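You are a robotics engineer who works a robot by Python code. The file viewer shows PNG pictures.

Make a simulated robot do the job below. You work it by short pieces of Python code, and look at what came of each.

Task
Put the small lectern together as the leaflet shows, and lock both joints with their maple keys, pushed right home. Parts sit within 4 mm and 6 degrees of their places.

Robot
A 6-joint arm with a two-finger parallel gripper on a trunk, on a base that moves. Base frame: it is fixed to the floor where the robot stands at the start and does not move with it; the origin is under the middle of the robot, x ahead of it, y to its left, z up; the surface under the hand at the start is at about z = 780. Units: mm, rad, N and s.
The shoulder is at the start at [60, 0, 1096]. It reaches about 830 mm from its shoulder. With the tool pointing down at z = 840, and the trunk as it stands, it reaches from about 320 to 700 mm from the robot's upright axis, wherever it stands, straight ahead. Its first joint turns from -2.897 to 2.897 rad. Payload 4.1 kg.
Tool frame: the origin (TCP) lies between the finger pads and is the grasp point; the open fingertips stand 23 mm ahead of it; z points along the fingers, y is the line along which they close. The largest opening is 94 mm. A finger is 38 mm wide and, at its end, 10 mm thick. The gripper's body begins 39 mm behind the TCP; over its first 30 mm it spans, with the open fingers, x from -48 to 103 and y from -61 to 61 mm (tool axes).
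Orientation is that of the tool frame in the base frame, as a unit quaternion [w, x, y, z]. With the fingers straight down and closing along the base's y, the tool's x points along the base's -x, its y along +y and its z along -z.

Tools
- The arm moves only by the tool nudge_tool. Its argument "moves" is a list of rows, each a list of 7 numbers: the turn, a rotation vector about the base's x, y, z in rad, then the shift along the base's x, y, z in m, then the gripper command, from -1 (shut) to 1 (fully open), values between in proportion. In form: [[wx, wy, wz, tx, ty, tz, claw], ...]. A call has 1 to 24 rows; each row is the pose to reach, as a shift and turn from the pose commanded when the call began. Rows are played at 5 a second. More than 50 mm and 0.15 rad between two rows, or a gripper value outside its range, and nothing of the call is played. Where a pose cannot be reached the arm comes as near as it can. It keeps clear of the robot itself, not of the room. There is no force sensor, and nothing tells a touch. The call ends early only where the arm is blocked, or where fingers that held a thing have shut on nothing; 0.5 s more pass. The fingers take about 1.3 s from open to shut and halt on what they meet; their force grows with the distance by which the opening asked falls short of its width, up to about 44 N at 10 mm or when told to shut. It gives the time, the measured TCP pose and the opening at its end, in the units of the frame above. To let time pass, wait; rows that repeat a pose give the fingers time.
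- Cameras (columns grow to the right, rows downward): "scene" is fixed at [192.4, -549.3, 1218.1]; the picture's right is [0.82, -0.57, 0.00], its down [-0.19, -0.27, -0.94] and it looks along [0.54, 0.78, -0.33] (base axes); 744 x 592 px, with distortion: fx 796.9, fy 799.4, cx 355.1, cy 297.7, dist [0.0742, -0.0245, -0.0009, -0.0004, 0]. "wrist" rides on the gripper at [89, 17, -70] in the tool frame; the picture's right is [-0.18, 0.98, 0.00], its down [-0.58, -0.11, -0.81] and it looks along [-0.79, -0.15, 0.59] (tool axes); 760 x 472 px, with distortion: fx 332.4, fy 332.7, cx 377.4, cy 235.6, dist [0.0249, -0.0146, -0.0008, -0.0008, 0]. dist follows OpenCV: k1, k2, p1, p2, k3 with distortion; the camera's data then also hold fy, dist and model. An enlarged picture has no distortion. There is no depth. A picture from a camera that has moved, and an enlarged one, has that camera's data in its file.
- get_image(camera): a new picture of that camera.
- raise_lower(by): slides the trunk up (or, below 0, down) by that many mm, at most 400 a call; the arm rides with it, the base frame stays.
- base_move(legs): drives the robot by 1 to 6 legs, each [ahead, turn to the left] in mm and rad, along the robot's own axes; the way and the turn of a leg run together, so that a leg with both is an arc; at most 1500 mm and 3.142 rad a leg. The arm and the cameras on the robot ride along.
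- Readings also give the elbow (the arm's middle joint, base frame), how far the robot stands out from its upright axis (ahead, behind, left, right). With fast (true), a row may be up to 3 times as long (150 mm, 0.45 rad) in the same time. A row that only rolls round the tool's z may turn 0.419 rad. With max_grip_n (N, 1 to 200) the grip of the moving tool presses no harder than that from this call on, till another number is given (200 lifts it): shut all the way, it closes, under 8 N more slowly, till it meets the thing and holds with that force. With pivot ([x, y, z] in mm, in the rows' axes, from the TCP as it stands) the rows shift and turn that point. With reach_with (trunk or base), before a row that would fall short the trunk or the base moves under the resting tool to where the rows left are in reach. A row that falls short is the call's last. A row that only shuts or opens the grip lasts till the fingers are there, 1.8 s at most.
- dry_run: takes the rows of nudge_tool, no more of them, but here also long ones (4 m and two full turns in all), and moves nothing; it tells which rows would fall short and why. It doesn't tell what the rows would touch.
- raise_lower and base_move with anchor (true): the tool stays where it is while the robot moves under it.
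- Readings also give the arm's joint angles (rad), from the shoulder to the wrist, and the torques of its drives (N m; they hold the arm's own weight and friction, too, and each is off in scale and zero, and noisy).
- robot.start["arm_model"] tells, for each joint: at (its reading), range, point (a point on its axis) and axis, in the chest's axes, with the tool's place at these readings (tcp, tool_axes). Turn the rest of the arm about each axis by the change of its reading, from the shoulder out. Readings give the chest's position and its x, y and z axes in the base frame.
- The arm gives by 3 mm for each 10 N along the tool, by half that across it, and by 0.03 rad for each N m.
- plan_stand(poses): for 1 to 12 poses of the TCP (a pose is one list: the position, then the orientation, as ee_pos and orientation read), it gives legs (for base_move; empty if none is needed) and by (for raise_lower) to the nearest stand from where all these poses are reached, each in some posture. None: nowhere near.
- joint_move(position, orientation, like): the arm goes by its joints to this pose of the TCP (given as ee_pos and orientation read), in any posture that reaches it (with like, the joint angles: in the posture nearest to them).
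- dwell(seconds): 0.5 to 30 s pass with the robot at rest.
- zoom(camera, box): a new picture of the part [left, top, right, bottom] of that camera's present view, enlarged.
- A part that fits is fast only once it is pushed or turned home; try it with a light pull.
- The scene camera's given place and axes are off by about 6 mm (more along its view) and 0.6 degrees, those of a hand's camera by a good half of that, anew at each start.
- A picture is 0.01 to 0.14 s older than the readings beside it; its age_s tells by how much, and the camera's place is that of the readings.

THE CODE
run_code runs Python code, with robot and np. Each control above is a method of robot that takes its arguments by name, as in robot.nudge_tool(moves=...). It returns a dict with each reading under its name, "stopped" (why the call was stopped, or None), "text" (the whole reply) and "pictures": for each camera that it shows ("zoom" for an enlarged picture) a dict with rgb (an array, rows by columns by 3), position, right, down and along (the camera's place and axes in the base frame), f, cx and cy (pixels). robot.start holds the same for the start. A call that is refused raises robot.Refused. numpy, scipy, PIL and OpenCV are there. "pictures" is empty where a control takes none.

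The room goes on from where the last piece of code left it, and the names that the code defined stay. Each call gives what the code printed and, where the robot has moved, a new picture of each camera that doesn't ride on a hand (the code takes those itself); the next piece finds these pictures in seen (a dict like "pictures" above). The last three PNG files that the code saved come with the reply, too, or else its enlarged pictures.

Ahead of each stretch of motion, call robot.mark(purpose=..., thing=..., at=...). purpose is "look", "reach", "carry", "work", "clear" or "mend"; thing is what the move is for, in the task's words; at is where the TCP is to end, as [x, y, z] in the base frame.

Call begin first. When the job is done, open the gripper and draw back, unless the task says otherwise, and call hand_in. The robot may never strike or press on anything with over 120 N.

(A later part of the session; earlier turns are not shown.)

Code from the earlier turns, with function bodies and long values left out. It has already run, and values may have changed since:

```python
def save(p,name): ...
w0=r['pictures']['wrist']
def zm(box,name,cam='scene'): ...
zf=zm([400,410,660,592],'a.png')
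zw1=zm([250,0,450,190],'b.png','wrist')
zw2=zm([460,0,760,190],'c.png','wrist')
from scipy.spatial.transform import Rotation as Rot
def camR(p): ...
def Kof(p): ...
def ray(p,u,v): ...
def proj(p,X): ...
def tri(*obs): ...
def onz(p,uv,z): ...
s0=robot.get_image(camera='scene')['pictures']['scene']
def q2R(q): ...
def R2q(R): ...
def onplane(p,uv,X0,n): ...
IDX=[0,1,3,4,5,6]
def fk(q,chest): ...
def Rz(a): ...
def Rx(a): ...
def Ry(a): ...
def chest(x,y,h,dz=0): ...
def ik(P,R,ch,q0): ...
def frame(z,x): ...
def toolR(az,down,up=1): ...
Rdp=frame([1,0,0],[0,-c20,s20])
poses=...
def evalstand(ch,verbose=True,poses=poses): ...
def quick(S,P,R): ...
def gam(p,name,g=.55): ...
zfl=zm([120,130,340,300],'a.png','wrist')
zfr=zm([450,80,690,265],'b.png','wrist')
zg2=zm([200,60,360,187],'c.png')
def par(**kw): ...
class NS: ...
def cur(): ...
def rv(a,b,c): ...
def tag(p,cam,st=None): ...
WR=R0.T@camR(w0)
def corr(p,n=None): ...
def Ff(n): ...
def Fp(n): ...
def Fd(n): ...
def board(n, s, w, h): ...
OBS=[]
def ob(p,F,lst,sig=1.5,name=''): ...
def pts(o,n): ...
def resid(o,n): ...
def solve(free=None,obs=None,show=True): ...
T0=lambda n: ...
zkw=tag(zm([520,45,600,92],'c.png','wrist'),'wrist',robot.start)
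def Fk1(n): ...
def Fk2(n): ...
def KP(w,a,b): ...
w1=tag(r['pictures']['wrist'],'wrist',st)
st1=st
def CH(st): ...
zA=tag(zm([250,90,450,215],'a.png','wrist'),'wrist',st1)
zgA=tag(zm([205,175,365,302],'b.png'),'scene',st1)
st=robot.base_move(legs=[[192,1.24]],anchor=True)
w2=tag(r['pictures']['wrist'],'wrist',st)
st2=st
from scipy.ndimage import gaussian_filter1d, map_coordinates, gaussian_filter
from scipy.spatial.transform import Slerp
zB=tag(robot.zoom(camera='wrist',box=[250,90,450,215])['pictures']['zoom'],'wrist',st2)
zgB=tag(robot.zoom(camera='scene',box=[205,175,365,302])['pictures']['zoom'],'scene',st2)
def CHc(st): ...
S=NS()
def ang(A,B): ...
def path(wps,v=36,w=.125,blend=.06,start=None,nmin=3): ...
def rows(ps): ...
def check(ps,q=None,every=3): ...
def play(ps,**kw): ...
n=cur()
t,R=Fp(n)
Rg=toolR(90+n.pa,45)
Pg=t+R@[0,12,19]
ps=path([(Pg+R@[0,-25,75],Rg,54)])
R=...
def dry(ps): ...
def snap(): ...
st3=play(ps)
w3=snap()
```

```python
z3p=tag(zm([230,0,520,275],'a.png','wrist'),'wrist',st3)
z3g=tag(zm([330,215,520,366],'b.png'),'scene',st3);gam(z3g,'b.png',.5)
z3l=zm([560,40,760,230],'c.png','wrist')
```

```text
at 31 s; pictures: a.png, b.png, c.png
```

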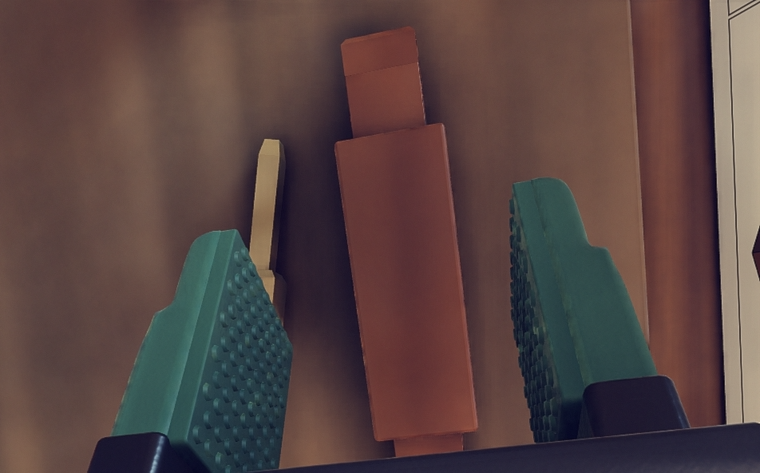

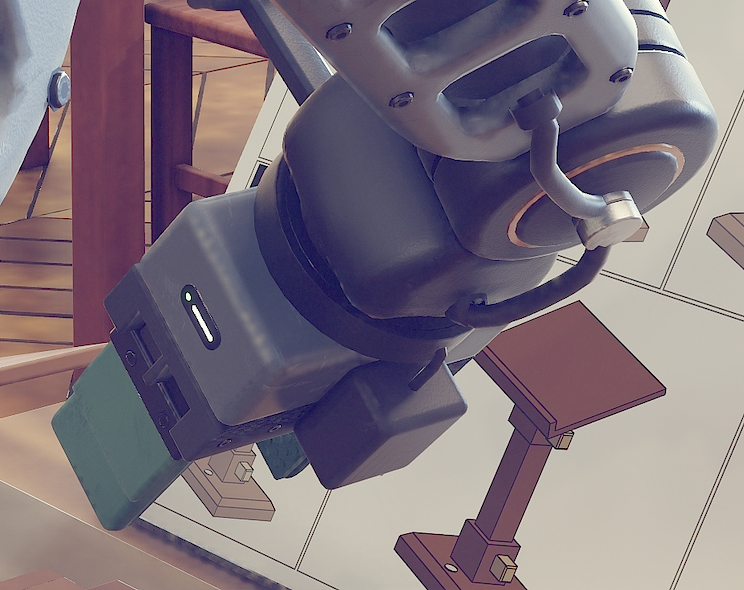

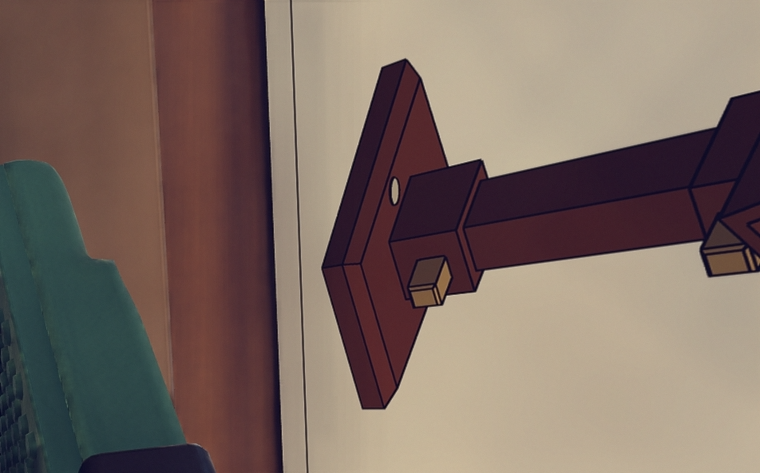

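```python
WT=np.array([89.5,16.7,-70.2]);STOP={}
def addstop(name,st,w,sp=.7,sr=.15):
    Rt=camR(w)@WR.T;P=(np.array(st['ee_pos'])+w['position']-Rt@WT)/2
    R=Rot.from_matrix([q2R(st['orientation']),Rt]).mean([.6,.4]).as_matrix()
    STOP[name]=dict(P=P,R=R,st=st,cmd=(S.P.copy(),S.R.copy()),g=st['grip_width'],w=w)
    par(**{f'{name}_{k}':(0,sp) for k in 'xyz'},**{f'{name}_{k}':(0,sr) for k in 'abc'});S.stop=name;w['stop']=name
def Tool(name):
    def F(n):
        d=n.__dict__;s=STOP[name];return s['P']+[d[name+'_x'],d[name+'_y'],d[name+'_z']],rv(d[name+'_a'],d[name+'_b'],d[name+'_c'])@s['R']
    return F
def corr(p,n=None):
    n=n or cur();q=dict(p)
    if p['cam']=='scene': C=rv(n.sa,n.sb,n.sc)@camR(s0);pos=s0['position']+np.array([n.sx,n.sy,n.sz])
    else:
        P,R=Tool(p['stop'])(n);C=R@rv(n.wa,n.wb,n.wc)@WR;pos=P+R@(WT+[n.wx,n.wy,n.wz])
    q['right'],q['down'],q['along']=C.T;q['position']=pos;return q
addstop('t0',robot.start,w0);addstop('t1',st1,w1);addstop('t2',st2,w2);addstop('t3',st3,w3)
for p in (w0,zw1,zw2,zfl,zfr,zkw):p['stop']='t0'
zA['stop']='t1';zB['stop']='t2';z3p['stop']='t3'
for o in OBS:
    if o['F'] is T0:o['F']=Tool('t0')
fe=['(-Sx,-Sy,SH)','(-Sx,Sy,SH)','(Sx,Sy,SH)','(Sx,-Sy,SH)','(-Mx,-My,SH)','(-Mx,My,SH)','(Mx,My,SH)','(Mx,-My,SH)','(-Bx,-By,0)','(-Bx,-By,B1)','(-Bx+Bc,-By+Bc,B2)','(-Bx,By,0)','(-Bx,By,B1)','(-Bx+Bc,By-Bc,B2)','(Bx,By,B1)','(-Sx,-Sy,B2)','(-Sx,Sy,B2)']
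ob(zA,Ff,list(zip(fe,[(306,363),(469,336),(498,431),(350,453),(360,380),(433,369),(450,416),(380,427),(118,184),(111,211),(146,243),(626,85),(629,112),(605,158),(668,382),(315,283),(470,257)])),name='fA')
ob(zB,Ff,list(zip(fe,[(312,360),(476,333),(506,428),(357,450),(366,377),(440,366),(457,413),(386,424),(123,180),(116,207),(152,240),(633,80),(637,107),(612,153),(676,379),(321,279),(476,252)])),name='fB')
ge=['(scx,scy1,scz)','(scx,scy2,scz)','(scx,-scy2,scz)','(scx,-scy1,scz)','(19,pady,23)','(-19,pady,23)','(fsx,-47-fsy,fsz)','(-fsx,-47-fsy,fsz)']
par(fsx=10,fsy=(15,1),fsz=-32)
ob(zgA,Tool('t1'),list(zip(ge,[(77,8),(128,22),(260,63),(320,82),(122,411),(312,374),(502,199),(617,181)])),2,name='gA')
ob(zgB,Tool('t2'),list(zip(ge,[(99,8),(150,22),(284,64),(344,83),(142,410),(332,373),(526,201),(641,183)])),2,name='gB')
ob(zg2,Tool('t0'),list(zip(ge[-2:],[(507,151),(626,145)])),2,name='g0')
ob(z3p,Fp,[('(-pb,pl,pc)',(334,141)),('(pb,pl,pc)',(444,122)),('(pb,-pl,pc)',(479,430)),('(-pb,-pl,pc)',(374,442)),('(-tx,pl+tl2-3,tz)',(341,43)),('(tx,pl+tl2-3,tz)',(415,30))],2,name='p3')
ob(z3p,Fk1,[(KP('tip',-1,1),(264,139)),(KP('tip',1,1),(279,139.5)),(KP('s',-1,1),(259,153)),(KP('front',1,1),(272,269))],1.5,name='k3')
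solve()
n=cur();P,R=Tool('t3')(n);c=corr(z3g)
for uv in[(329,490),(392,424),(467,405),(405,466)]:print(R.T@(onplane(c,uv,P+R@[-48,0,0],R[:,0])-P))
for uv in[(104,318),(183,461),(135,266),(197,199),(222,428),(283,366)]:print(R.T@(onplane(c,uv,P+R@[0,-50,0],R[:,1])-P))
print(proj(c,P+np.array([[19,-37,23],[-19,-37,23],[0,0,-177]])@R.T))
```

```text
sx=-2.37(1.4), sy=-6.69(1.9), sz=1.12(1.0), sa=0.67(0.1), sb=0.01(0.1), sc=-0.52(0.1), wx=-3.71(0.4), wy=-1.28(0.2), wz=-5.75(0.4), wa=-0.26(0.1), wb=-0.06(0.1), wc=-0.10(0.1), zm=791.77(0.9), fx=694.52(0.7), fy=-111.46(0.6), fa=2.06(0.1), Sx=22.78(0.1), Sy=26.88(0.1), SH=59.70(0.3), Mx=11.54(0.1), My=12.44(0.1), Bx=60.14(0.2), By=85.14(0.3), B1=13.72(0.3), B2=21.76(0.2), Bc=9.22(0.2), Hx=4.53(0.1), Hz=4.52(0.1), Hc=16.03(0.2), Hox=-0.03(0.2), px=706.38(0.7), py=138.71(0.7), pa=2.59(0.2), pb=17.63(0.2), pc=16.00(0.1), pl=49.81(0.2), tx=11.85(0.1), tz=10.85(0.1), tl=32.09(0.3), tl2=33.34(0.4), ph=15.92(0.3), ph2=16.70(0.4), phw=4.45(0.2), phl=4.39(0.2), dx=658.51(0.9), dy=307.87(1.1), da=-91.26(0.3), dW=99.94(0.4), dt=19.83(0.2), dh=60.71(0.4), dlo=65.54(1.4), dhi=71.76(0.7), dth=5.57(0.5), dle=9.72(0.6), dlw=6.03(1.3), dHc=15.87(0.3), dseam=49.75(0.3), scx=26.65(0.2), scy1=39.37(0.3), scy2=21.65(0.2), scz=-48.41(0.3), padz=-29.05(0.3), pady=47.85(0.3), kw=8.00(0.1), kh=8.06(0.1), kl=27.20(0.3), kc=2.13(0.2), ki=1.47(0.1), uw=3.98(0.1), uh=4.03(0.1), ul=48.67(0.4), uc=5.95(0.3), ui=1.21(0.1), k1x=648.87(0.6), k1y=151.23(0.7), k1a=-10.99(0.2), k1t=-4.94(0.2), k2x=491.58(0.9), k2y=340.96(1.3), k2a=-6.13(0.2), k2t=-4.96(0.2), t0_x=-0.14(0.4), t0_y=0.20(0.5), t0_z=-0.04(0.5), t0_a=-0.04(0.1), t0_b=-0.03(0.1), t0_c=-0.01(0.1), t1_x=0.02(0.4), t1_y=-0.05(0.5), t1_z=0.50(0.4), t1_a=-0.10(0.1), t1_b=0.01(0.1), t1_c=0.04(0.1), t2_x=0.05(0.4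), t2_y=0.07(0.5), t2_z=-0.67(0.4), t2_a=0.06(0.1), t2_b=0.04(0.1), t2_c=0.02(0.1), t3_x=0.11(0.6), t3_y=-0.15(0.6), t3_z=0.15(0.6), t3_a=0.01(0.1), t3_b=0.00(0.1), t3_c=0.04(0.1), fsx=10.06(0.1), fsy=15.23(0.5), fsz=-32.82(0.3)
fl 2.1/4.2 | fr 2.1/3.1 | g 0.9/1.7 | scr 0.4/0.8 | fs 0.6/1.3 | fb 0.7/1.5 | fw 0.6/1.2 | ps 1.1/3.3 | pw 1.4/3.6 | ds 0.6/1.4 | db 0.7/1.5 | dw 1.8/4.4 | k1s 0.7/1.5 | k2s 0.5/1.2 | k1w 0.9/2.3 | fA 0.6/1.3 | fB 0.6/2.0 | gA 0.8/1.6 | gB 0.7/1.7 | g0 0.7/1.1 | p3 0.9/1.7 | k3 1.0/2.5
[-48.   -16.72 -50.78]
[-48.   -20.79 -90.9 ]
[-48.     8.61 -87.68]
[-48.    11.38 -50.78]
[ 20.95 -50.   -40.78]
[-25.52 -50.   -42.5 ]
[ 24.2  -50.   -63.48]
[ 23.29 -50.   -99.36]
[-26.89 -50.   -64.01]
[-26.92 -50.   -97.94]
[[ 48.   422.65]
 [105.54 535.65]
 [536.37  77.01]]
at 31 s; pictures: none, as the robot has not moved
```

```python
n=cur();S.P=Tool('t3')(n)[0].copy()
t,R=Fp(n);Pg=t+R@[0,11,19.5];Rg=toolR(90+n.pa,45)
robot.mark(purpose='reach',thing='lectern post',at=list(map(float,Pg)))
ps=path([(Pg,Rg,54)],v=20)+[(Pg,Rg,0)]
st4=play(ps);w4=snap();addstop('t4',st4,w4);save(w4,'a.png')
```

```text
t 34.2 cmd [705.89 149.7  827.27] ee-cmd [-0.49  2.   -0.97] rot [ 0.01 -0.11 -0.01] grip 35.5 q [-0.749, 1.129, 0.0, 1.054, 1.025, 0.796, 1.407] tau [-2.17, -22.86, -0.54, -7.72, 0.75, 0.22, -0.21] trunk [-446.0, 144.0]
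cam-based tool - cmd [-1.    1.16  0.41] [-0.02 -0.37  0.04]
fk - cmd [1.76 2.33 2.52] [ 0.11 -0.7  -0.06]
at 34 s; pictures: scene, a.png
```

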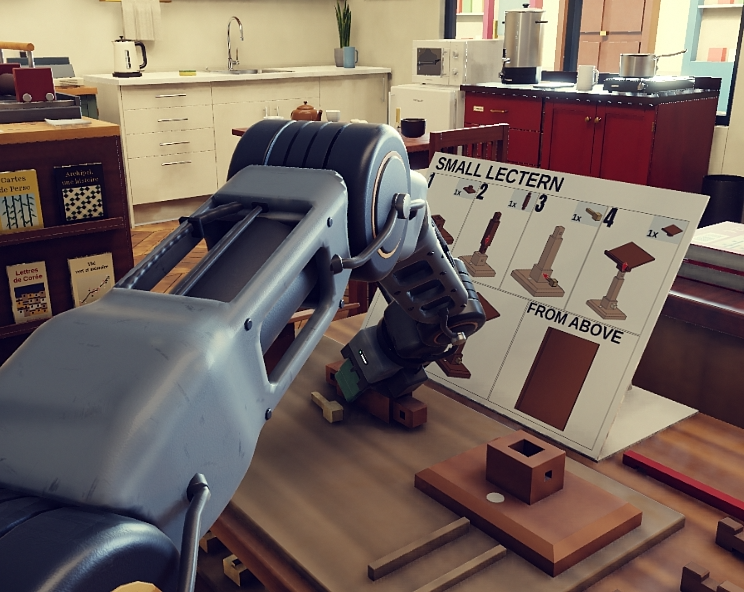

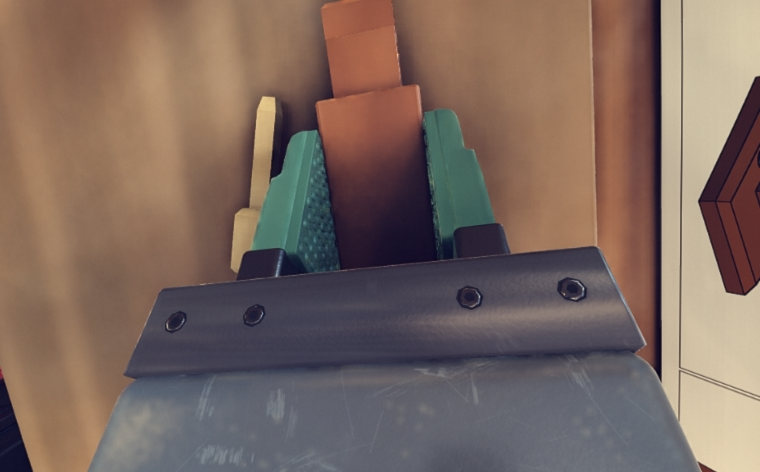

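```python
z4p=tag(robot.zoom(camera='wrist',box=[200,0,520,280])['pictures']['zoom'],'wrist',st4);z4p['stop']='t4';save(z4p,'a.png')
n=cur();P,R=Tool('t4')(n);t,Rp=Fp(n)
hp=(R.T@(t-P),R.T@Rp)   # post in tool
tf,Rf=Ff(n);Rpf=Rf@np.array([[0,1,0],[0,0,-1],[-1,0,0]]).T;tpf=tf+[0,0,n.SH+n.pl]
Rpl=Rpf@hp[1].T;Ppl=tpf-Rpl@hp[0];print(hp,Ppl,Rpl)
lift=path([(S.P+[-3,-10,50],S.R,0),(S.P+[-15,-60,125],S.R,0)],v=30);qa=check(lift)
qb,e=ik(Ppl+[0,0,33+22],Rpl,CHc(S.st),[-.66,.4,0,2.1,1.13,-.35,-.77]);print(qb,e)
for u in np.linspace(0,1,9):
    p,r,j=fk(qa+(qb-qa)*u,CHc(S.st));print(p.round(),(p+r@(hp[0]+hp[1]@[0,83,0])).round(),(p+r@(hp[0]+hp[1]@[0,-83,0])).round(),(p+r@[105,17,-75]).round())
```

```text
(array([-22.51,   0.59,   4.68]), array([[-0.  ,  0.71,  0.71],
       [ 1.  ,  0.  ,  0.  ],
       [ 0.  ,  0.71, -0.71]])) [ 675.34 -112.82  888.67] [[-0.71 -0.04  0.71]
 [-0.03  1.    0.03]
 [-0.71 -0.   -0.71]]
0 [705. 148. 834.] [-0.74  1.11  1.07  1.02  0.81  1.41] 
3 [698. 121. 905.] [-0.71  0.91  1.23  0.98  0.86  1.45] 
6 [691.  90. 952.] [-0.67  0.77  1.34  0.95  0.9   1.45] 
[-0.66  0.33  0.    2.1   1.53 -0.31 -1.2 ] 5.828324747331921e-13
[691.  90. 952.] [688. 160. 933.] [696.  -6. 933.] [ 707.  112. 1080.]
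[699.  82. 955.] [696. 152. 935.] [718. -12. 938.] [ 678.  103. 1082.]
[707.  69. 957.] [704. 138. 933.] [735. -24. 951.] [ 651.   93. 1072.]
[712.  51. 957.] [711. 116. 925.] [746. -40. 969.] [ 627.   81. 1051.]
[714.  26. 956.] [717.  86. 915.] [749. -58. 990.] [ 609.   63. 1023.]
[712.  -3. 954.] [720.  48. 902.] [ 744.  -75. 1011.] [594.  37. 992.]
[705. -36. 951.] [719.   2. 890.] [ 732.  -90. 1027.] [581.   0. 961.]
[693. -73. 947.] [711. -52. 879.] [ 715. -102. 1038.] [566. -46. 937.]
[ 675. -113.  944.] [ 695. -111.  873.] [ 695. -111. 1039.] [ 547. -101.  922.]
at 34 s; pictures: a.png
```

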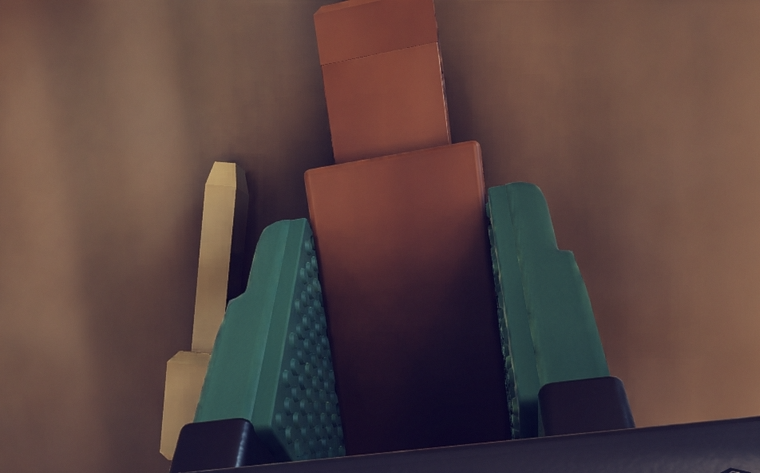

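```python
def jm(P,R,q):
    st=robot.joint_move(position=list(map(float,P)),orientation=list(map(float,R2q(R))),like=list(map(float,q)));S.st=st;S.P=np.array(P,float);S.R=R
    print(st['stopped'],'t',st['t'],'ee-cmd',st['ee_pos']-S.P,np.degrees(Rot.from_matrix(q2R(st['orientation'])@S.R.T).as_rotvec()),st['grip_width'],st['joint angles'],st['joint torques'],st['trunk travel left (down, up)']);return st
robot.mark(purpose='carry',thing='lectern post',at=list(map(float,Ppl)))
play(lift)
st5=jm(Ppl+[0,0,55],Rpl,qb);w5=snap();addstop('t5',st5,w5);save(w5,'a.png')
def Z(box,name,cam='scene',g=.6):
    z=tag(robot.zoom(camera=cam,box=box)['pictures']['zoom'],cam,S.st);z['stop']=S.stop
    if name:gam(z,name,g)
    return z
z5w=Z([200,0,520,280],'b.png','wrist');z5s=Z([400,230,700,490],'c.png')
```

```text
t 36.0 cmd [690.89  89.7  952.27] ee-cmd [-0.59 -0.3  -1.17] rot [ 0.11  0.   -0.05] grip 35.5 q [-0.67, 0.764, 0.0, 1.337, 0.953, 0.899, 1.45] tau [-1.75, -19.61, -0.34, -8.25, 0.64, 0.29, -0.13] trunk [-446.0, 144.0]
Traceback (most recent call last):
  File "code27", line 7, in <module>
    st5=jm(Ppl+[0,0,55],Rpl,qb);w5=snap();addstop('t5',st5,w5);save(w5,'a.png')
  File "code27", line 3, in jm
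    st=robot.joint_move(position=list(map(float,P)),orientation=list(map(float,R2q(R))),like=list(map(float,q)));S.st=st;S.P=np.array(P,float);S.R=R
Refused: it found no way there; nothing moved
at 36 s; pictures: scene
```

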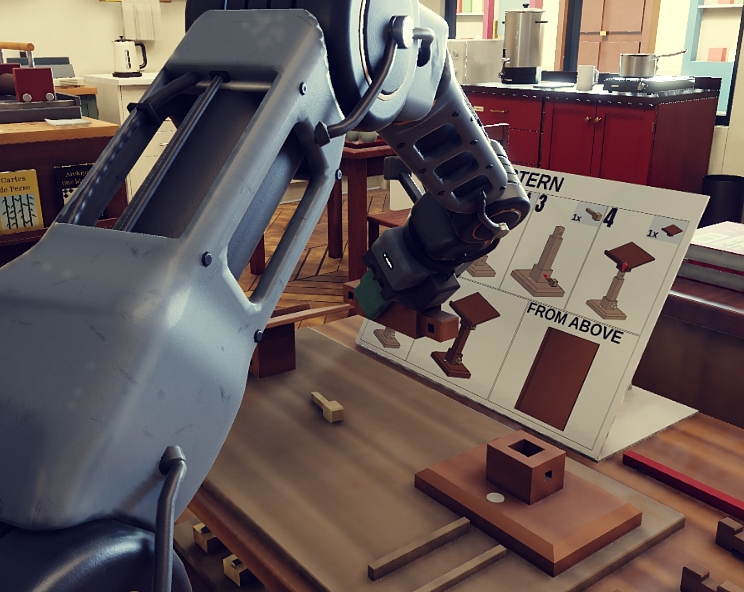

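```python
def Z(box,name,cam='scene',g=.6):
    z=tag(robot.zoom(camera=cam,box=box)['pictures']['zoom'],cam,S.st);z['stop']=S.stop
    if name:gam(z,name,g)
    return z
def jpath(P,R,qb,g,n=18,start=None,qa=None):
    ch=CHc(S.st);Pa,Ra,ga=start or (S.P,S.R,S.g)
    qa,e=ik(Pa,Ra,ch,S.st['joint angles'] if qa is None else qa);qb,e2=ik(P,R,ch,qb);assert e<1 and e2<1
    k=np.arange(n)+.5;vel=np.minimum(1,np.minimum(k,n-k)/2.5);u=np.cumsum(vel)/vel.sum()
    return [(*fk(qa+(qb-qa)*x,ch)[:2],ga+(g-ga)*x) for x in u[:-1]]+[(np.array(P,float),R,g)]
ps=jpath(Ppl+[0,0,48],Rpl,qb,0)
print(max(ang(a[1],b[1]) for a,b in zip(ps,ps[1:])));print(dry(ps));print(dry(ps+[(Ppl,Rpl,0)]))
for p,r,g in ps[-6:]:print((p+r@(hp[0]+hp[1]@[0,83,0])).round())
```

```text
0.15924672407184967
every row is in reach
every row is in reach
[716.  -2. 881.]
[713. -29. 875.]
[708. -57. 871.]
[701. -87. 868.]
[ 696. -105.  867.]
[ 695. -111.  866.]
at 36 s; pictures: scene
```

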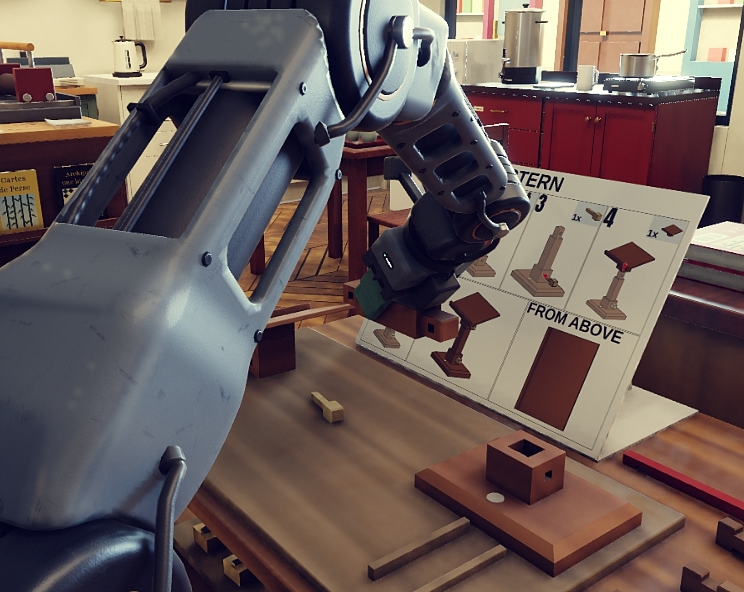

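```python
robot.mark(purpose='carry',thing='lectern post',at=list(map(float,Ppl)))
ps=jpath(Ppl+[0,0,56],Rpl,qb,0,n=22)
ps=ps[:-1]+[(Ppl+[0,0,53],Rpl,0),(Ppl+[0,0,46],Rpl,0),(Ppl+[0,0,43],Rpl,0)]
st5=play(ps);w5=snap();addstop('t5',st5,w5);save(w5,'a.png')
z5w=Z([200,0,520,280],'b.png','wrist');z5s=Z([455,385,595,497],'c.png')
```

```text
STOPPED t: 38.1
ee_pos: [711.1, 53.5, 954.9]
orientation: [0.003, 0.423, 0.813, 0.401]
grip_width: 0.0
joint angles: [-0.668, 0.606, 0.0, 1.616, 1.18, 0.459, 0.476]
joint torques: [-2.14, -17.0, -0.5, -7.52, 0.3, 0.11, -0.19]
elbow: [395.3, -199.3, 1252.6]
joints allow a turn about the tool's z of: [2.443, -3.491]
trunk travel left (down, up): [-446.0, 144.0]
robot x, y, heading: [152.5, -287.0, -0.173]
stands out: [532.0, 255.0, 463.0, 268.0]
chest position: [152.5, -285.7, 1015.5]
chest axes: [[0.9847, -0.1741, -0.0001], [0.1741, 0.9847, -0.0003], [0.0002, 0.0003, 1.0]]
stopped in row 9: the held thing left the tool; the commanded pose is now the measured one
cam-based tool - cmd [-0.17  1.25  2.14] [ 0.11 -0.35  0.  ]
fk - cmd [0.71 1.03 3.66] [ 0.04 -0.63  0.03]
at 38 s; pictures: scene, a.png, b.png, c.png
```

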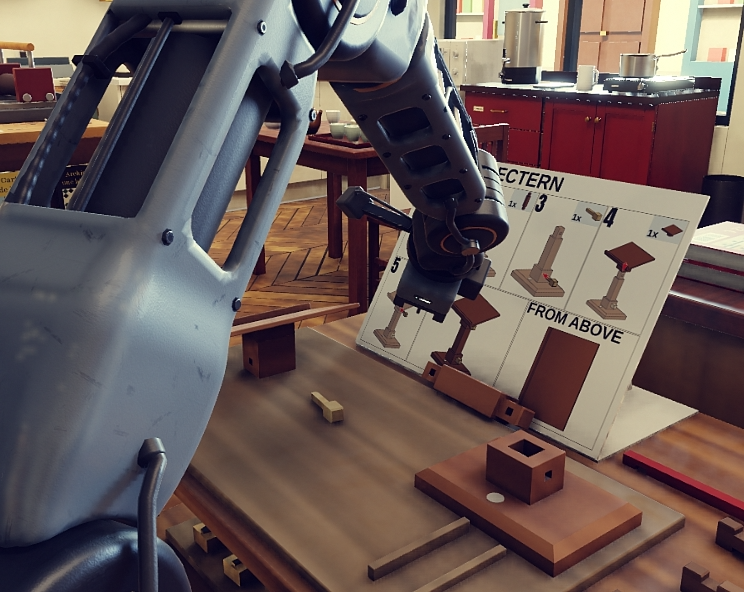

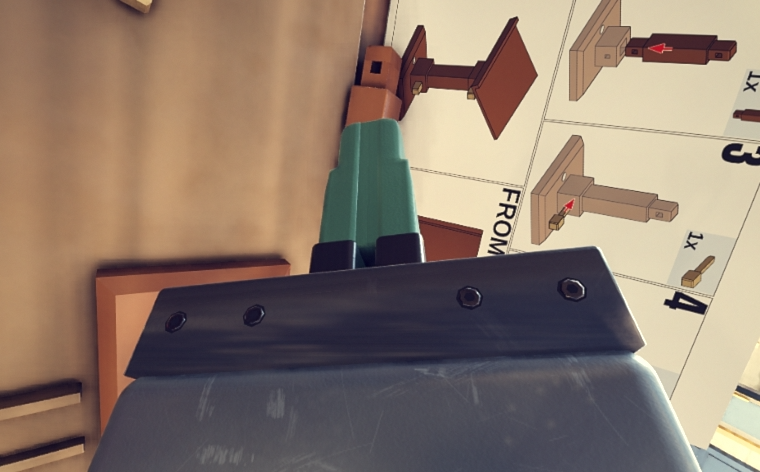

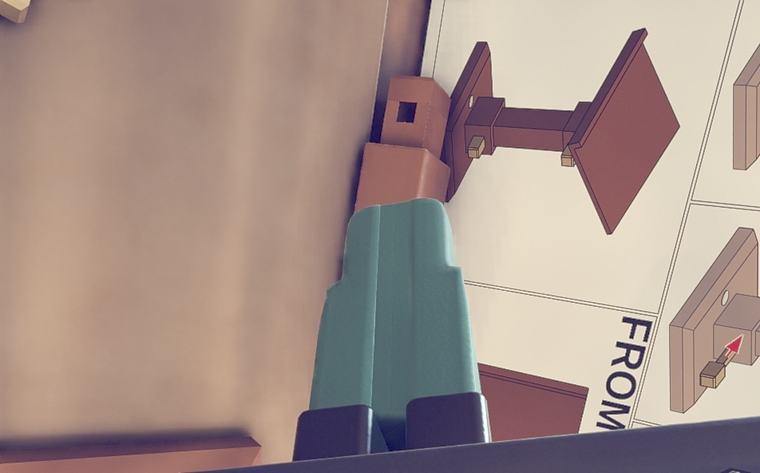

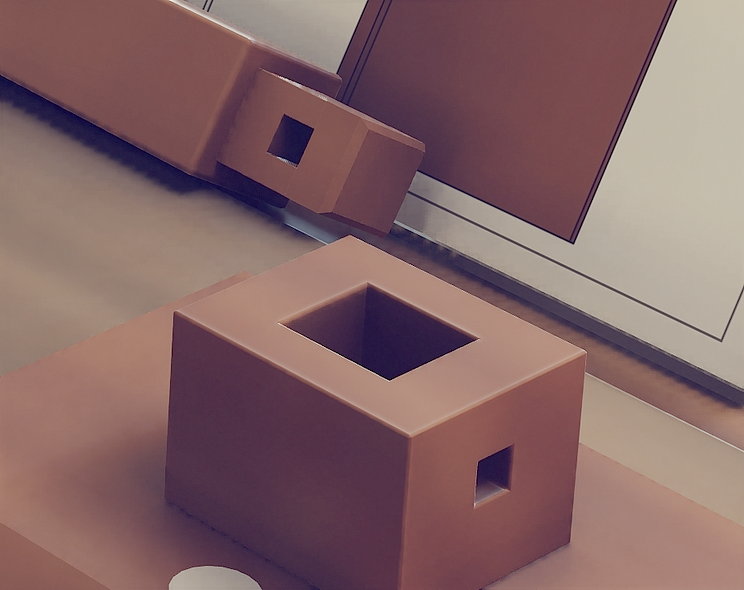

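```python
print([round(p[2],1) for p in ps],S.g)
z5p=Z([412,345,546,452],'a.png');z5l=Z([340,280,660,480],'b.png');z5w2=Z([320,20,440,135],'c.png','wrist')
```

```text
[np.float64(0.0), np.float64(0.0), np.float64(0.0), np.float64(0.0), np.float64(0.0), np.float64(0.0), np.float64(0.0), np.float64(0.0), np.float64(0.0), np.float64(0.0), np.float64(0.0), np.float64(0.0), np.float64(0.0), np.float64(0.0), np.float64(0.0), np.float64(0.0), np.float64(0.0), np.float64(0.0), np.float64(0.0), np.float64(0.0), np.float64(0.0), 0, 0, 0] 0.0
at 38 s; pictures: a.png, b.png, c.png
```

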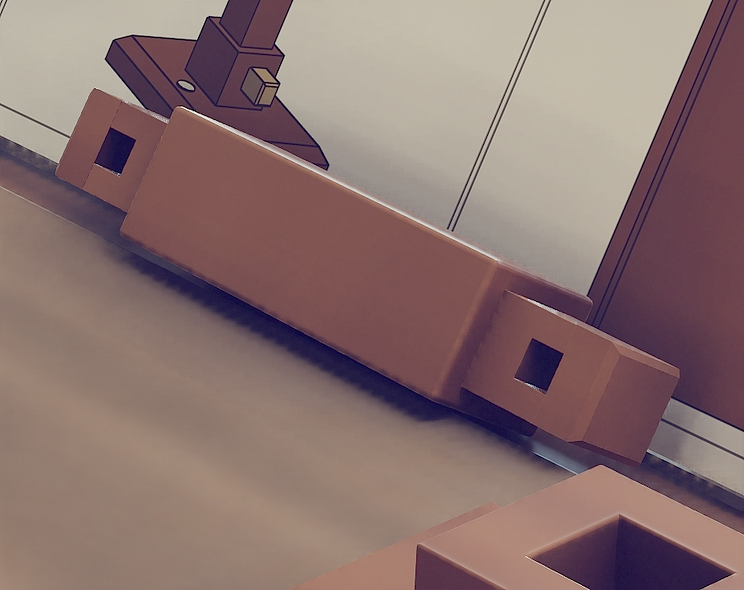

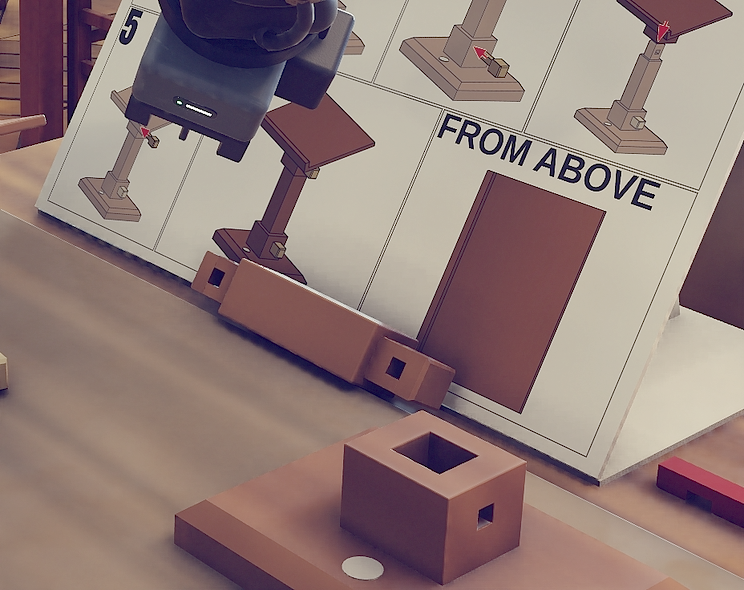

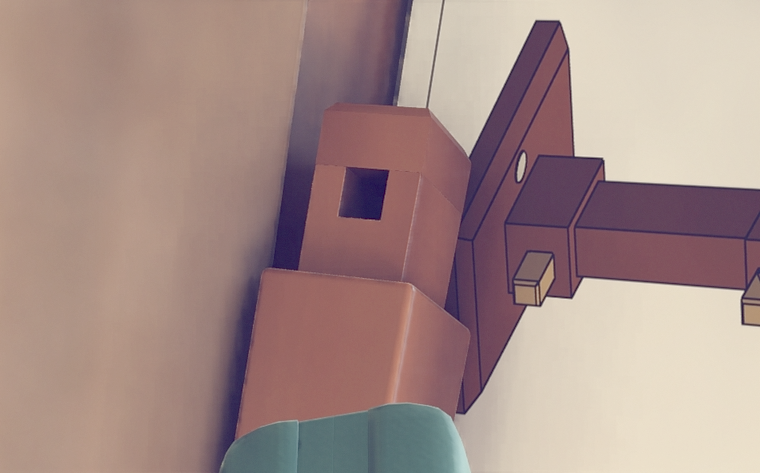

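```python
def freeframe(name,P,R,sp=30,sr=30):
    par(**{f'{name}_{k}':(0,sp) for k in 'xyz'},**{f'{name}_{k}':(0,sr) for k in 'abc'});P=np.array(P,float)
    def F(n):
        d=n.__dict__;return P+[d[name+'_x'],d[name+'_y'],d[name+'_z']],rv(d[name+'_a'],d[name+'_b'],d[name+'_c'])@R
    return F
def keys6(*names): return [f'{nm}_{k}' for nm in names for k in 'xyzabc']
Fq=freeframe('q',[795,80,812],Ry(25))
k0=len(OBS)
ob(z5p,Fq,[('(-pb,-pl,pc)',(498,260)),('(pb,-pl,pc)',(594,300)),('(-pb,pl,pc)',(175,106)),('(-pb,pl,-pc)',(119,234)),('(-pb,-pl,-pc)',(435,402)),('(-tx,-pl,tz)',(506,290)),('(-tx,-pl,-tz)',(462,387)),('(tx-1,-pl-tl,tz-1)',(680,377)),('(tx-1,-pl-tl,-tz+1)',(639,465)),('(-tx,pl+tl2-3,tz)',(93,88)),('(-tx,pl+tl2-3,-tz)',(55,175)),('(-tx,-pl-ph+phl,phw)',(532,338)),('(-tx,-pl-ph-phl,phw)',(564,353)),('(-tx,-pl-ph-phl,-phw)',(545,394)),('(-tx,-pl-ph+phl,-phw)',(514,378)),('(-tx,pl+ph2+phl,phw)',(110,127)),('(-tx,pl+ph2-phl,phw)',(136,139)),('(-tx,pl+ph2-phl,-phw)',(120,176)),('(-tx,pl+ph2+phl,-phw)',(94,163))],1.5,'q5s')
ob(z5w2,Fq,[('(-tx,pl+ph2+phl,phw)',(390,170)),('(-tx,pl+ph2-phl,phw)',(381,220)),('(-tx,pl+ph2-phl,-phw)',(339,216)),('(-tx,pl+ph2+phl,-phw)',(346,167)),('(-pb,pl,pc)',(412,283)),('(-pb,pl,-pc)',(261,267)),('(pb,pl,pc)',(472,329)),('(-tx,pl+tl2-3,-tz)',(325,110)),('(-tx,pl+tl2-3,tz)',(431,116))],2,'q5w')
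ob(z5s,Ff,[('(-Sx,-Sy,SH)',(410,437)),('(-Sx,Sy,SH)',(173,312)),('(Sx,Sy,SH)',(350,235)),('(Sx,-Sy,SH)',(588,353)),('(-Mx,-My,SH)',(390,381)),('(-Mx,My,SH)',(280,324)),('(Mx,My,SH)',(368,283)),('(Mx,-My,SH)',(480,339))],name='f5')
print(resid(OBS[-1],cur()).T)
solve(keys6('q','t5'),OBS[k0:])
n=cur();t,R=Fq(n);print(t,R,Rot.from_matrix(R).as_euler('ZXY',degrees=True))
for y in(-50,50):
    print([ (t+R@[a*17.7,y,b*16]).round(1) for a,b in((-1,1),(1,1),(1,-1),(-1,-1))])
cs=corr(z5l);cw=corr(z5w2)
print('mat edge',onz(cw,(307,0),n.zm),onz(cw,(276,260),n.zm),onz(cs,(0,210),n.zm),onz(cs,(744,575),n.zm))
# leaflet points: dot, key corner of final drawing; from-above corner
print(tri((corr(z5p),(187,86)),(cw,(521,166))),tri((corr(z5p),(328,161)),(cw,(466,413))),tri((cs,(374,147)),(corr(z5w),(680,127))),tri((cs,(326,93)),(corr(z5w),(611,234))),tri((cs,(374,147)),(corr(z5w),(611,234))),tri((cs,(326,93)),(corr(z5w),(680,127))))
print('leaf bottom',onz(cs,(598,482),781),onz(cs,(36,208),781))
```

```text
[[ 0.89  1.63 -0.27 -0.73 -0.56 -0.    0.86 -1.4 ]
 [-0.6  -0.96  0.06 -1.28 -0.51 -0.45  0.96 -0.13]]
q_x=14.18(0.9), q_y=-5.28(0.9), q_z=-9.73(0.6), q_a=0.14(0.1), q_b=5.67(0.4), q_c=0.23(0.1), t5_x=0.47(0.6), t5_y=0.18(0.6), t5_z=0.51(0.7), t5_a=0.05(0.1), t5_b=-0.09(0.1), t5_c=-0.02(0.1)
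q5s 1.0/2.1 | q5w 1.2/1.7 | f5 0.8/1.6
[809.18  74.72 802.27] [[ 0.86 -0.    0.51]
 [ 0.    1.   -0.  ]
 [-0.51  0.    0.86]] [ 0.22  0.15 30.67]
[array([802.3,  24.6, 824.9]), array([832.8,  24.8, 806.9]), array([816.4,  24.8, 779.3]), array([786. ,  24.6, 797.4])]
[array([801.9, 124.6, 825.2]), array([832.4, 124.8, 807.1]), array([816. , 124.8, 779.6]), array([785.6, 124.6, 797.7])]
mat edge [789.72 174.25 791.77] [792.17 128.1  791.77] [782.95 324.15 791.77] [ 803.71 -182.86  791.77]
(array([834.18, 156.74, 810.21]), np.float64(0.11520871548274604)) (array([833.58, 108.17, 808.75]), np.float64(0.13017188688878045)) (array([957.53, 179.84, 842.07]), np.float64(5.363337278058474)) (array([827.89,  96.24, 916.66]), np.float64(2.861486777803613)) (array([876.28, 104.64, 877.74]), np.float64(0.9084948127261695)) (array([886.73, 153.68, 892.29]), np.float64(0.22609672932491592))
leaf bottom [831.24 -88.65 781.  ] [818.01 335.74 781.  ]
at 38 s; pictures: none, as the robot has not moved
```

```python
import os
print(sorted(os.listdir('.')))
Pl,Rl,_=lift[-1]
c=corr(s0)
print(proj(c,Pl+(hp[0]+np.array([[-12,-66,0],[12,-82,11],[-12,-82,11],[-12,-82,-11],[-12,80,11],[-12,80,-11]])@hp[1].T)@Rl.T))
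print('red bar',onz(corr(zf),(639,158),793),onz(corr(zf),(637,187),779.5),onz(corr(zf),(744,236),779.5))
```

```text
['.link', '.mark', '.new', '.shown', 'a.png', 'b.png', 'c.png', 'now.json', 'pics', 'printed.txt']
[[431.88 328.92]
 [460.79 317.76]
 [443.36 322.97]
 [442.67 343.85]
 [343.93 283.95]
 [344.09 302.33]]
red bar [ 848.89 -106.68  793.  ] [ 851.46 -105.46  779.5 ] [ 853.97 -149.02  779.5 ]
at 38 s; pictures: none, as the robot has not moved
```

```python
n=cur();S.P=Tool('t5')(n)[0].copy()
Rm=toolR(60,50)
def tcp_for(corner,R): return np.array(corner,float)-R@[-19,0,23]
Pm=tcp_for([812.5,75,825],Rm)
ps=path([(Pm+[-25,-5,45],Rm,14),(Pm+[0,0,8],Rm,14)],v=24,w=.11);check(ps)
print(dry(ps+[(Pm+[0,0,-4],Rm,14)]))
def leafclear(P,R,g):
    L=np.array([[a,b,c] for a in(-27,27) for b in(-50,50) for c in(-39,-100)]+[[a,b*(g/2+11),23] for a in(-19,19) for b in(-1,1)]+[[112,b,-77] for b in(0,35)]);X=P+L@R.T
    return ((833.6+(X[:,2]-808.75)*.62-X[:,0])*.85).min()
print([round(leafclear(*p)) for p in ps])
robot.mark(purpose='mend',thing='lectern post',at=list(map(float,Pm)))
st6=play(ps);w6=snap();addstop('t6',st6,w6);save(w6,'a.png')
z6w=Z([220,0,520,280],'b.png','wrist');z6s=Z([405,325,555,445],'c.png')
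```

```text
0 [713.  55. 955.] [-0.67  0.62  1.61  1.16  0.46  0.52] 
3 [732.  59. 941.] [-0.67  0.69  1.51  1.06  0.46  0.9 ] 
6 [753.  63. 926.] [-0.66  0.78  1.4   0.93  0.47  1.33] 
9 [774.  67. 910.] [-0.66  0.87  1.26  0.8   0.52  1.77] 
12 [800.  72. 881.] [-0.64  1.02  1.07  0.72  0.57  2.04] 
14 [812.  75. 863.] [-0.64  1.1   0.97  0.7   0.59  2.06] 
every row is in reach
[148, 141, 132, 123, 115, 106, 98, 90, 81, 73, 65, 54, 37, 23, 17]
t 42.3 cmd [812.39  74.8  862.83] ee-cmd [ 0.91 -2.5   0.57] rot [-0.28 -0.25 -0.02] grip 14.3 q [-0.639, 1.094, 0.0, 0.97, 0.696, 0.579, 2.059] tau [-1.5, -22.32, -0.67, -8.48, 0.36, -0.32, -0.26] trunk [-446.0, 144.0]
cam-based tool - cmd [-0.64 -2.68 -0.43] [-0.46 -0.42  0.08]
fk - cmd [ 2.14 -0.61  4.17] [-0.19 -0.88  0.07]
at 42 s; pictures: scene, a.png, b.png, c.png
```

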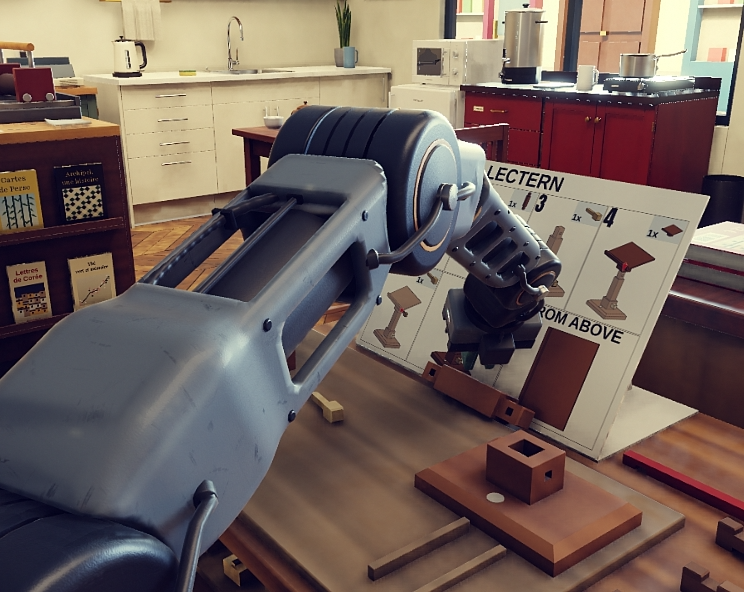

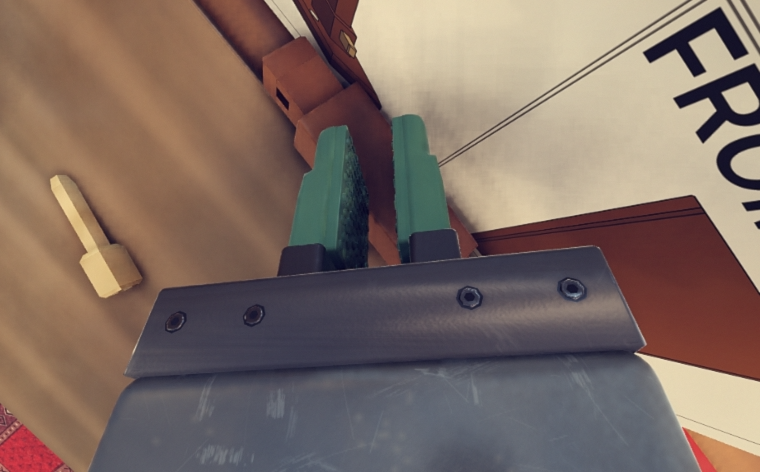

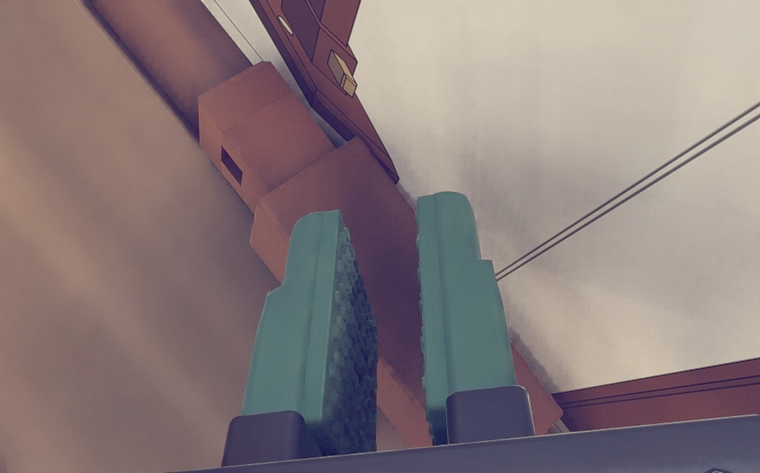

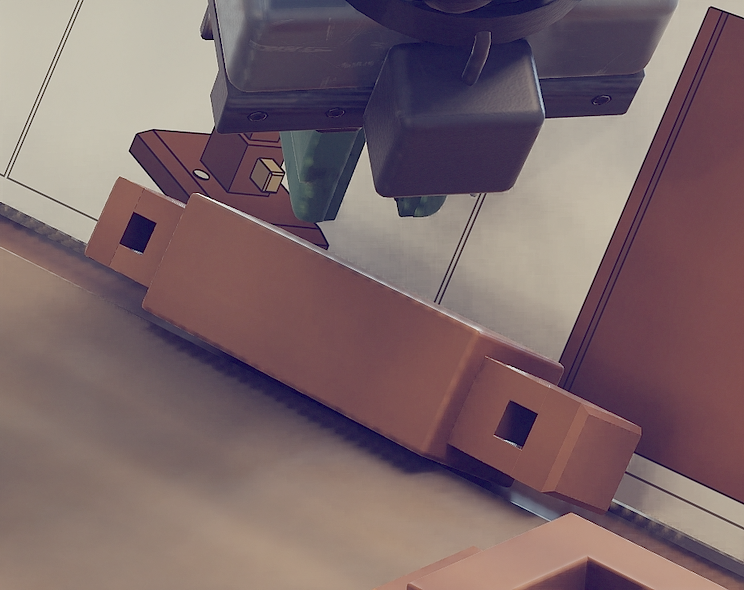

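```python
k0=len(OBS)
ob(z6w,Fq,[('(-tx,pl+ph2+phl,phw)',(223,145)),('(-tx,pl+ph2-phl,phw)',(244,173)),('(-tx,pl+ph2-phl,-phw)',(241,186)),('(-tx,pl+ph2+phl,-phw)',(220,160)),('(-pb,pl,pc)',(258,199)),('(-pb,pl,-pc)',(249,244)),('(pb,pl,pc)',(357,136)),('(-tx,pl+tl2-3,tz)',(198,103)),('(tx,pl+tl2-3,tz)',(271,62))],1.5,'q6w')
ob(w6,Fk1,[(KP('tip',-1,1),(50,179)),(KP('tip',1,1),(57,175)),(KP('rear',-1,1),(104,298)),(KP('rear',1,1),(122,290))],1.5,'k6')
ob(z6s,Tool('t6'),[('(-scx,-scy1,scz)',(258,116)),('(-scx,-scy2,scz)',(336,113)),('(-scx,scy1,scz)',(602,100))],1.5,'g6')
solve(keys6('t6'),OBS[k0:])
n=cur();P,R=Tool('t6')(n);print(P-S.P,[P+R@[-19,y,23] for y in(-17,-7,7,17)]);print(proj(corr(z6s),[P+R@[-19,y,23] for y in(-17,-7,7,17)]))
```

```text
t6_x=0.95(0.2), t6_y=2.04(0.2), t6_z=-0.50(0.3), t6_a=0.15(0.1), t6_b=-0.08(0.1), t6_c=0.16(0.1)
q6w 1.2/2.4 | k6 1.3/2.3 | g6 0.6/1.0
[ 1.09 -0.55 -0.43] [array([799.05,  82.8 , 832.44]), array([807.73,  77.83, 832.51]), array([819.87,  70.87, 832.62]), array([828.55,  65.89, 832.7 ])]
[[298.31 221.6 ]
 [339.02 219.44]
 [395.89 216.43]
 [436.43 214.28]]
at 42 s; pictures: none, as the robot has not moved
```

```python
S.P=P.copy();B=S.P.copy()
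robot.mark(purpose='mend',thing='lectern post',at=list(map(float,B+[-56,0,-11.6])))
ps=[(B+[dx,0,dz],S.R,14) for dx,dz in[(0,-3),(0,-6.5),(0,-9),(-1,-10),(-4,-9.8),(-8,-9.7),(-12,-10.1),(-16,-10.9),(-20,-11.5),(-24,-11.6),(-28,-11.6),(-31,-11.6)]]
st7=play(ps);w7=snap();addstop('t7',st7,w7);save(w7,'a.png');z7s=Z([380,325,550,461],'c.png')
```

```text
t 45.0 cmd [782.48  74.25 850.8 ] ee-cmd [ 0.12 -2.05  3.  ] rot [-0.25 -0.53 -0.04] grip 14.1 q [-0.663, 1.005, 0.0, 1.175, 0.822, 0.476, 1.927] tau [-1.63, -17.84, -0.43, -5.02, 0.1, 0.26, -0.17] trunk [-446.0, 144.0]
cam-based tool - cmd [-0.09 -2.6   2.54] [-0.49 -0.59  0.08]
fk - cmd [ 1.5  -0.48  6.72] [-0.16 -1.16 -0.01]
at 45 s; pictures: scene, a.png, c.png
```

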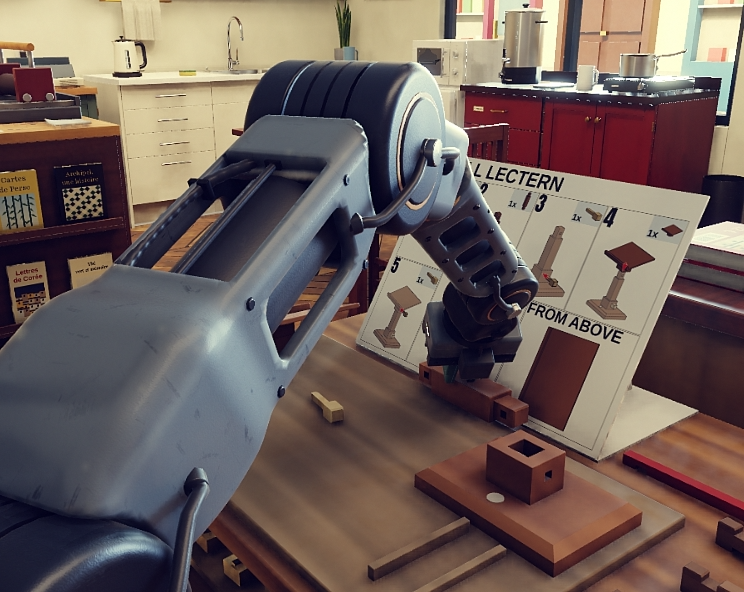

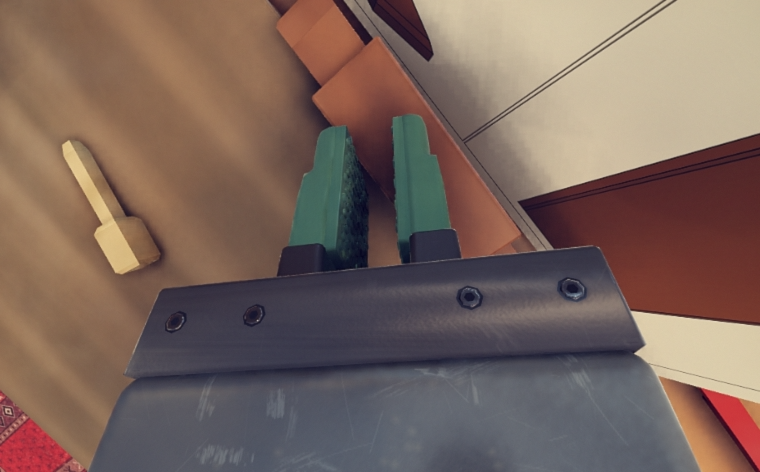

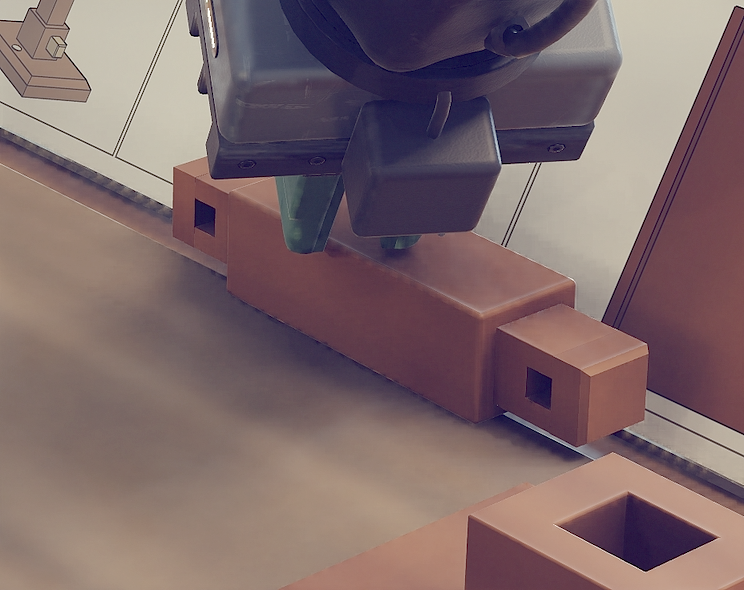

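```python
Fq7=freeframe('q7',[800,75,808],np.eye(3))
z7w=Z([230,0,550,280],'b.png','wrist')
k0=len(OBS)
ob(z7s,Fq7,[('(-pb,-pl,pc)',(481,315)),('(pb,-pl,pc)',(576,278)),('(-pb,pl,pc)',(228,194)),('(-pb,pl,-pc)',(227,291)),('(-pb,-pl,-pc)',(477,424)),('(-tx,-pl,tz)',(497,327)),('(tx,-pl,tz)',(562,303)),('(tx-1,-pl-tl,tz-1)',(649,354)),('(tx-1,-pl-tl,-tz+1)',(645,419)),('(-tx,pl+tl2-3,tz)',(173,167)),('(-tx,pl+tl2-3,-tz)',(173,234)),('(-tx,-pl-ph+phl,phw)',(528,365)),('(-tx,-pl-ph-phl,phw)',(553,378)),('(-tx,-pl-ph-phl,-phw)',(551,410)),('(-tx,-pl-ph+phl,-phw)',(526,397)),('(-tx,pl+ph2+phl,phw)',(195,197)),('(-tx,pl+ph2-phl,phw)',(216,208)),('(-tx,pl+ph2-phl,-phw)',(215,237)),('(-tx,pl+ph2+phl,-phw)',(195,226))],1.5,'q7s')
ob(w7,Fq7,[('(-pb,pl,pc)',(311,97)),('(pb,pl,pc)',(378,36)),('(pb,-pl,pc)',(522,234)),('(-tx,pl+tl2-3,tz)',(277,28))],1,'q7w')
ob(z7s,Tool('t7'),[('(-scx,-scy1,scz)',(246,165)),('(-scx,-scy2,scz)',(317,161)),('(-scx,scy1,scz)',(557,148))],1.5,'g7')
solve(keys6('t7','q7'),OBS[k0:])
n=cur();P,R=Tool('t7')(n);print(P-S.P,[P+R@[-19,y,23] for y in(-17,-7,7,17)])
t,R=Fq7(n)
for y in(-50,50):
    print([ (t+R@[a*17.7,y,b*16]).round(1) for a,b in((-1,1),(1,1),(1,-1),(-1,-1))])
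def jac(q,ch,X):
    J=[]
    p0,r0,_=fk(q,ch);l=r0.T@(X-p0)
    for i in IDX:
        q2=q.copy();q2[i]+=1e-4;p,r,_=fk(q2,ch);J.append(np.r_[(p+r@l-X)/1e-4/1000,Rot.from_matrix(r@r0.T).as_rotvec()/1e-4])
    return np.array(J)
J=jac(np.array(st7['joint angles']),CHc(st7),np.array([793,68,824.]));dtau=(np.array(st7['joint torques'])-st6['joint torques'])[IDX]
print(-np.linalg.lstsq(J[:,:3],dtau,rcond=None)[0])
```

```text
t7_x=-0.12(0.5), t7_y=0.52(0.5), t7_z=0.46(0.4), t7_a=0.07(0.1), t7_b=-0.07(0.1), t7_c=0.01(0.1), q7_x=0.81(0.5), q7_y=-1.08(0.5), q7_z=0.03(0.4), q7_a=0.09(0.1), q7_b=-0.74(0.5), q7_c=0.37(0.1)
q7s 1.1/4.1 | q7w 0.7/1.5 | g7 0.7/1.1
[-0.1  -1.81  3.23] [array([768.09,  80.99, 824.  ]), array([776.75,  76.  , 824.12]), array([788.88,  69.  , 824.28]), array([797.54,  64.  , 824.4 ])]
[array([783.2,  23.8, 823.7]), array([818.6,  24. , 824.2]), array([819. ,  24.1, 792.2]), array([783.6,  23.8, 791.7])]
[array([782.6, 123.8, 823.9]), array([818. , 124. , 824.3]), array([818.4, 124.1, 792.3]), array([783. , 123.8, 791.9])]
[3.02 1.85 5.74]
at 45 s; pictures: b.png
```

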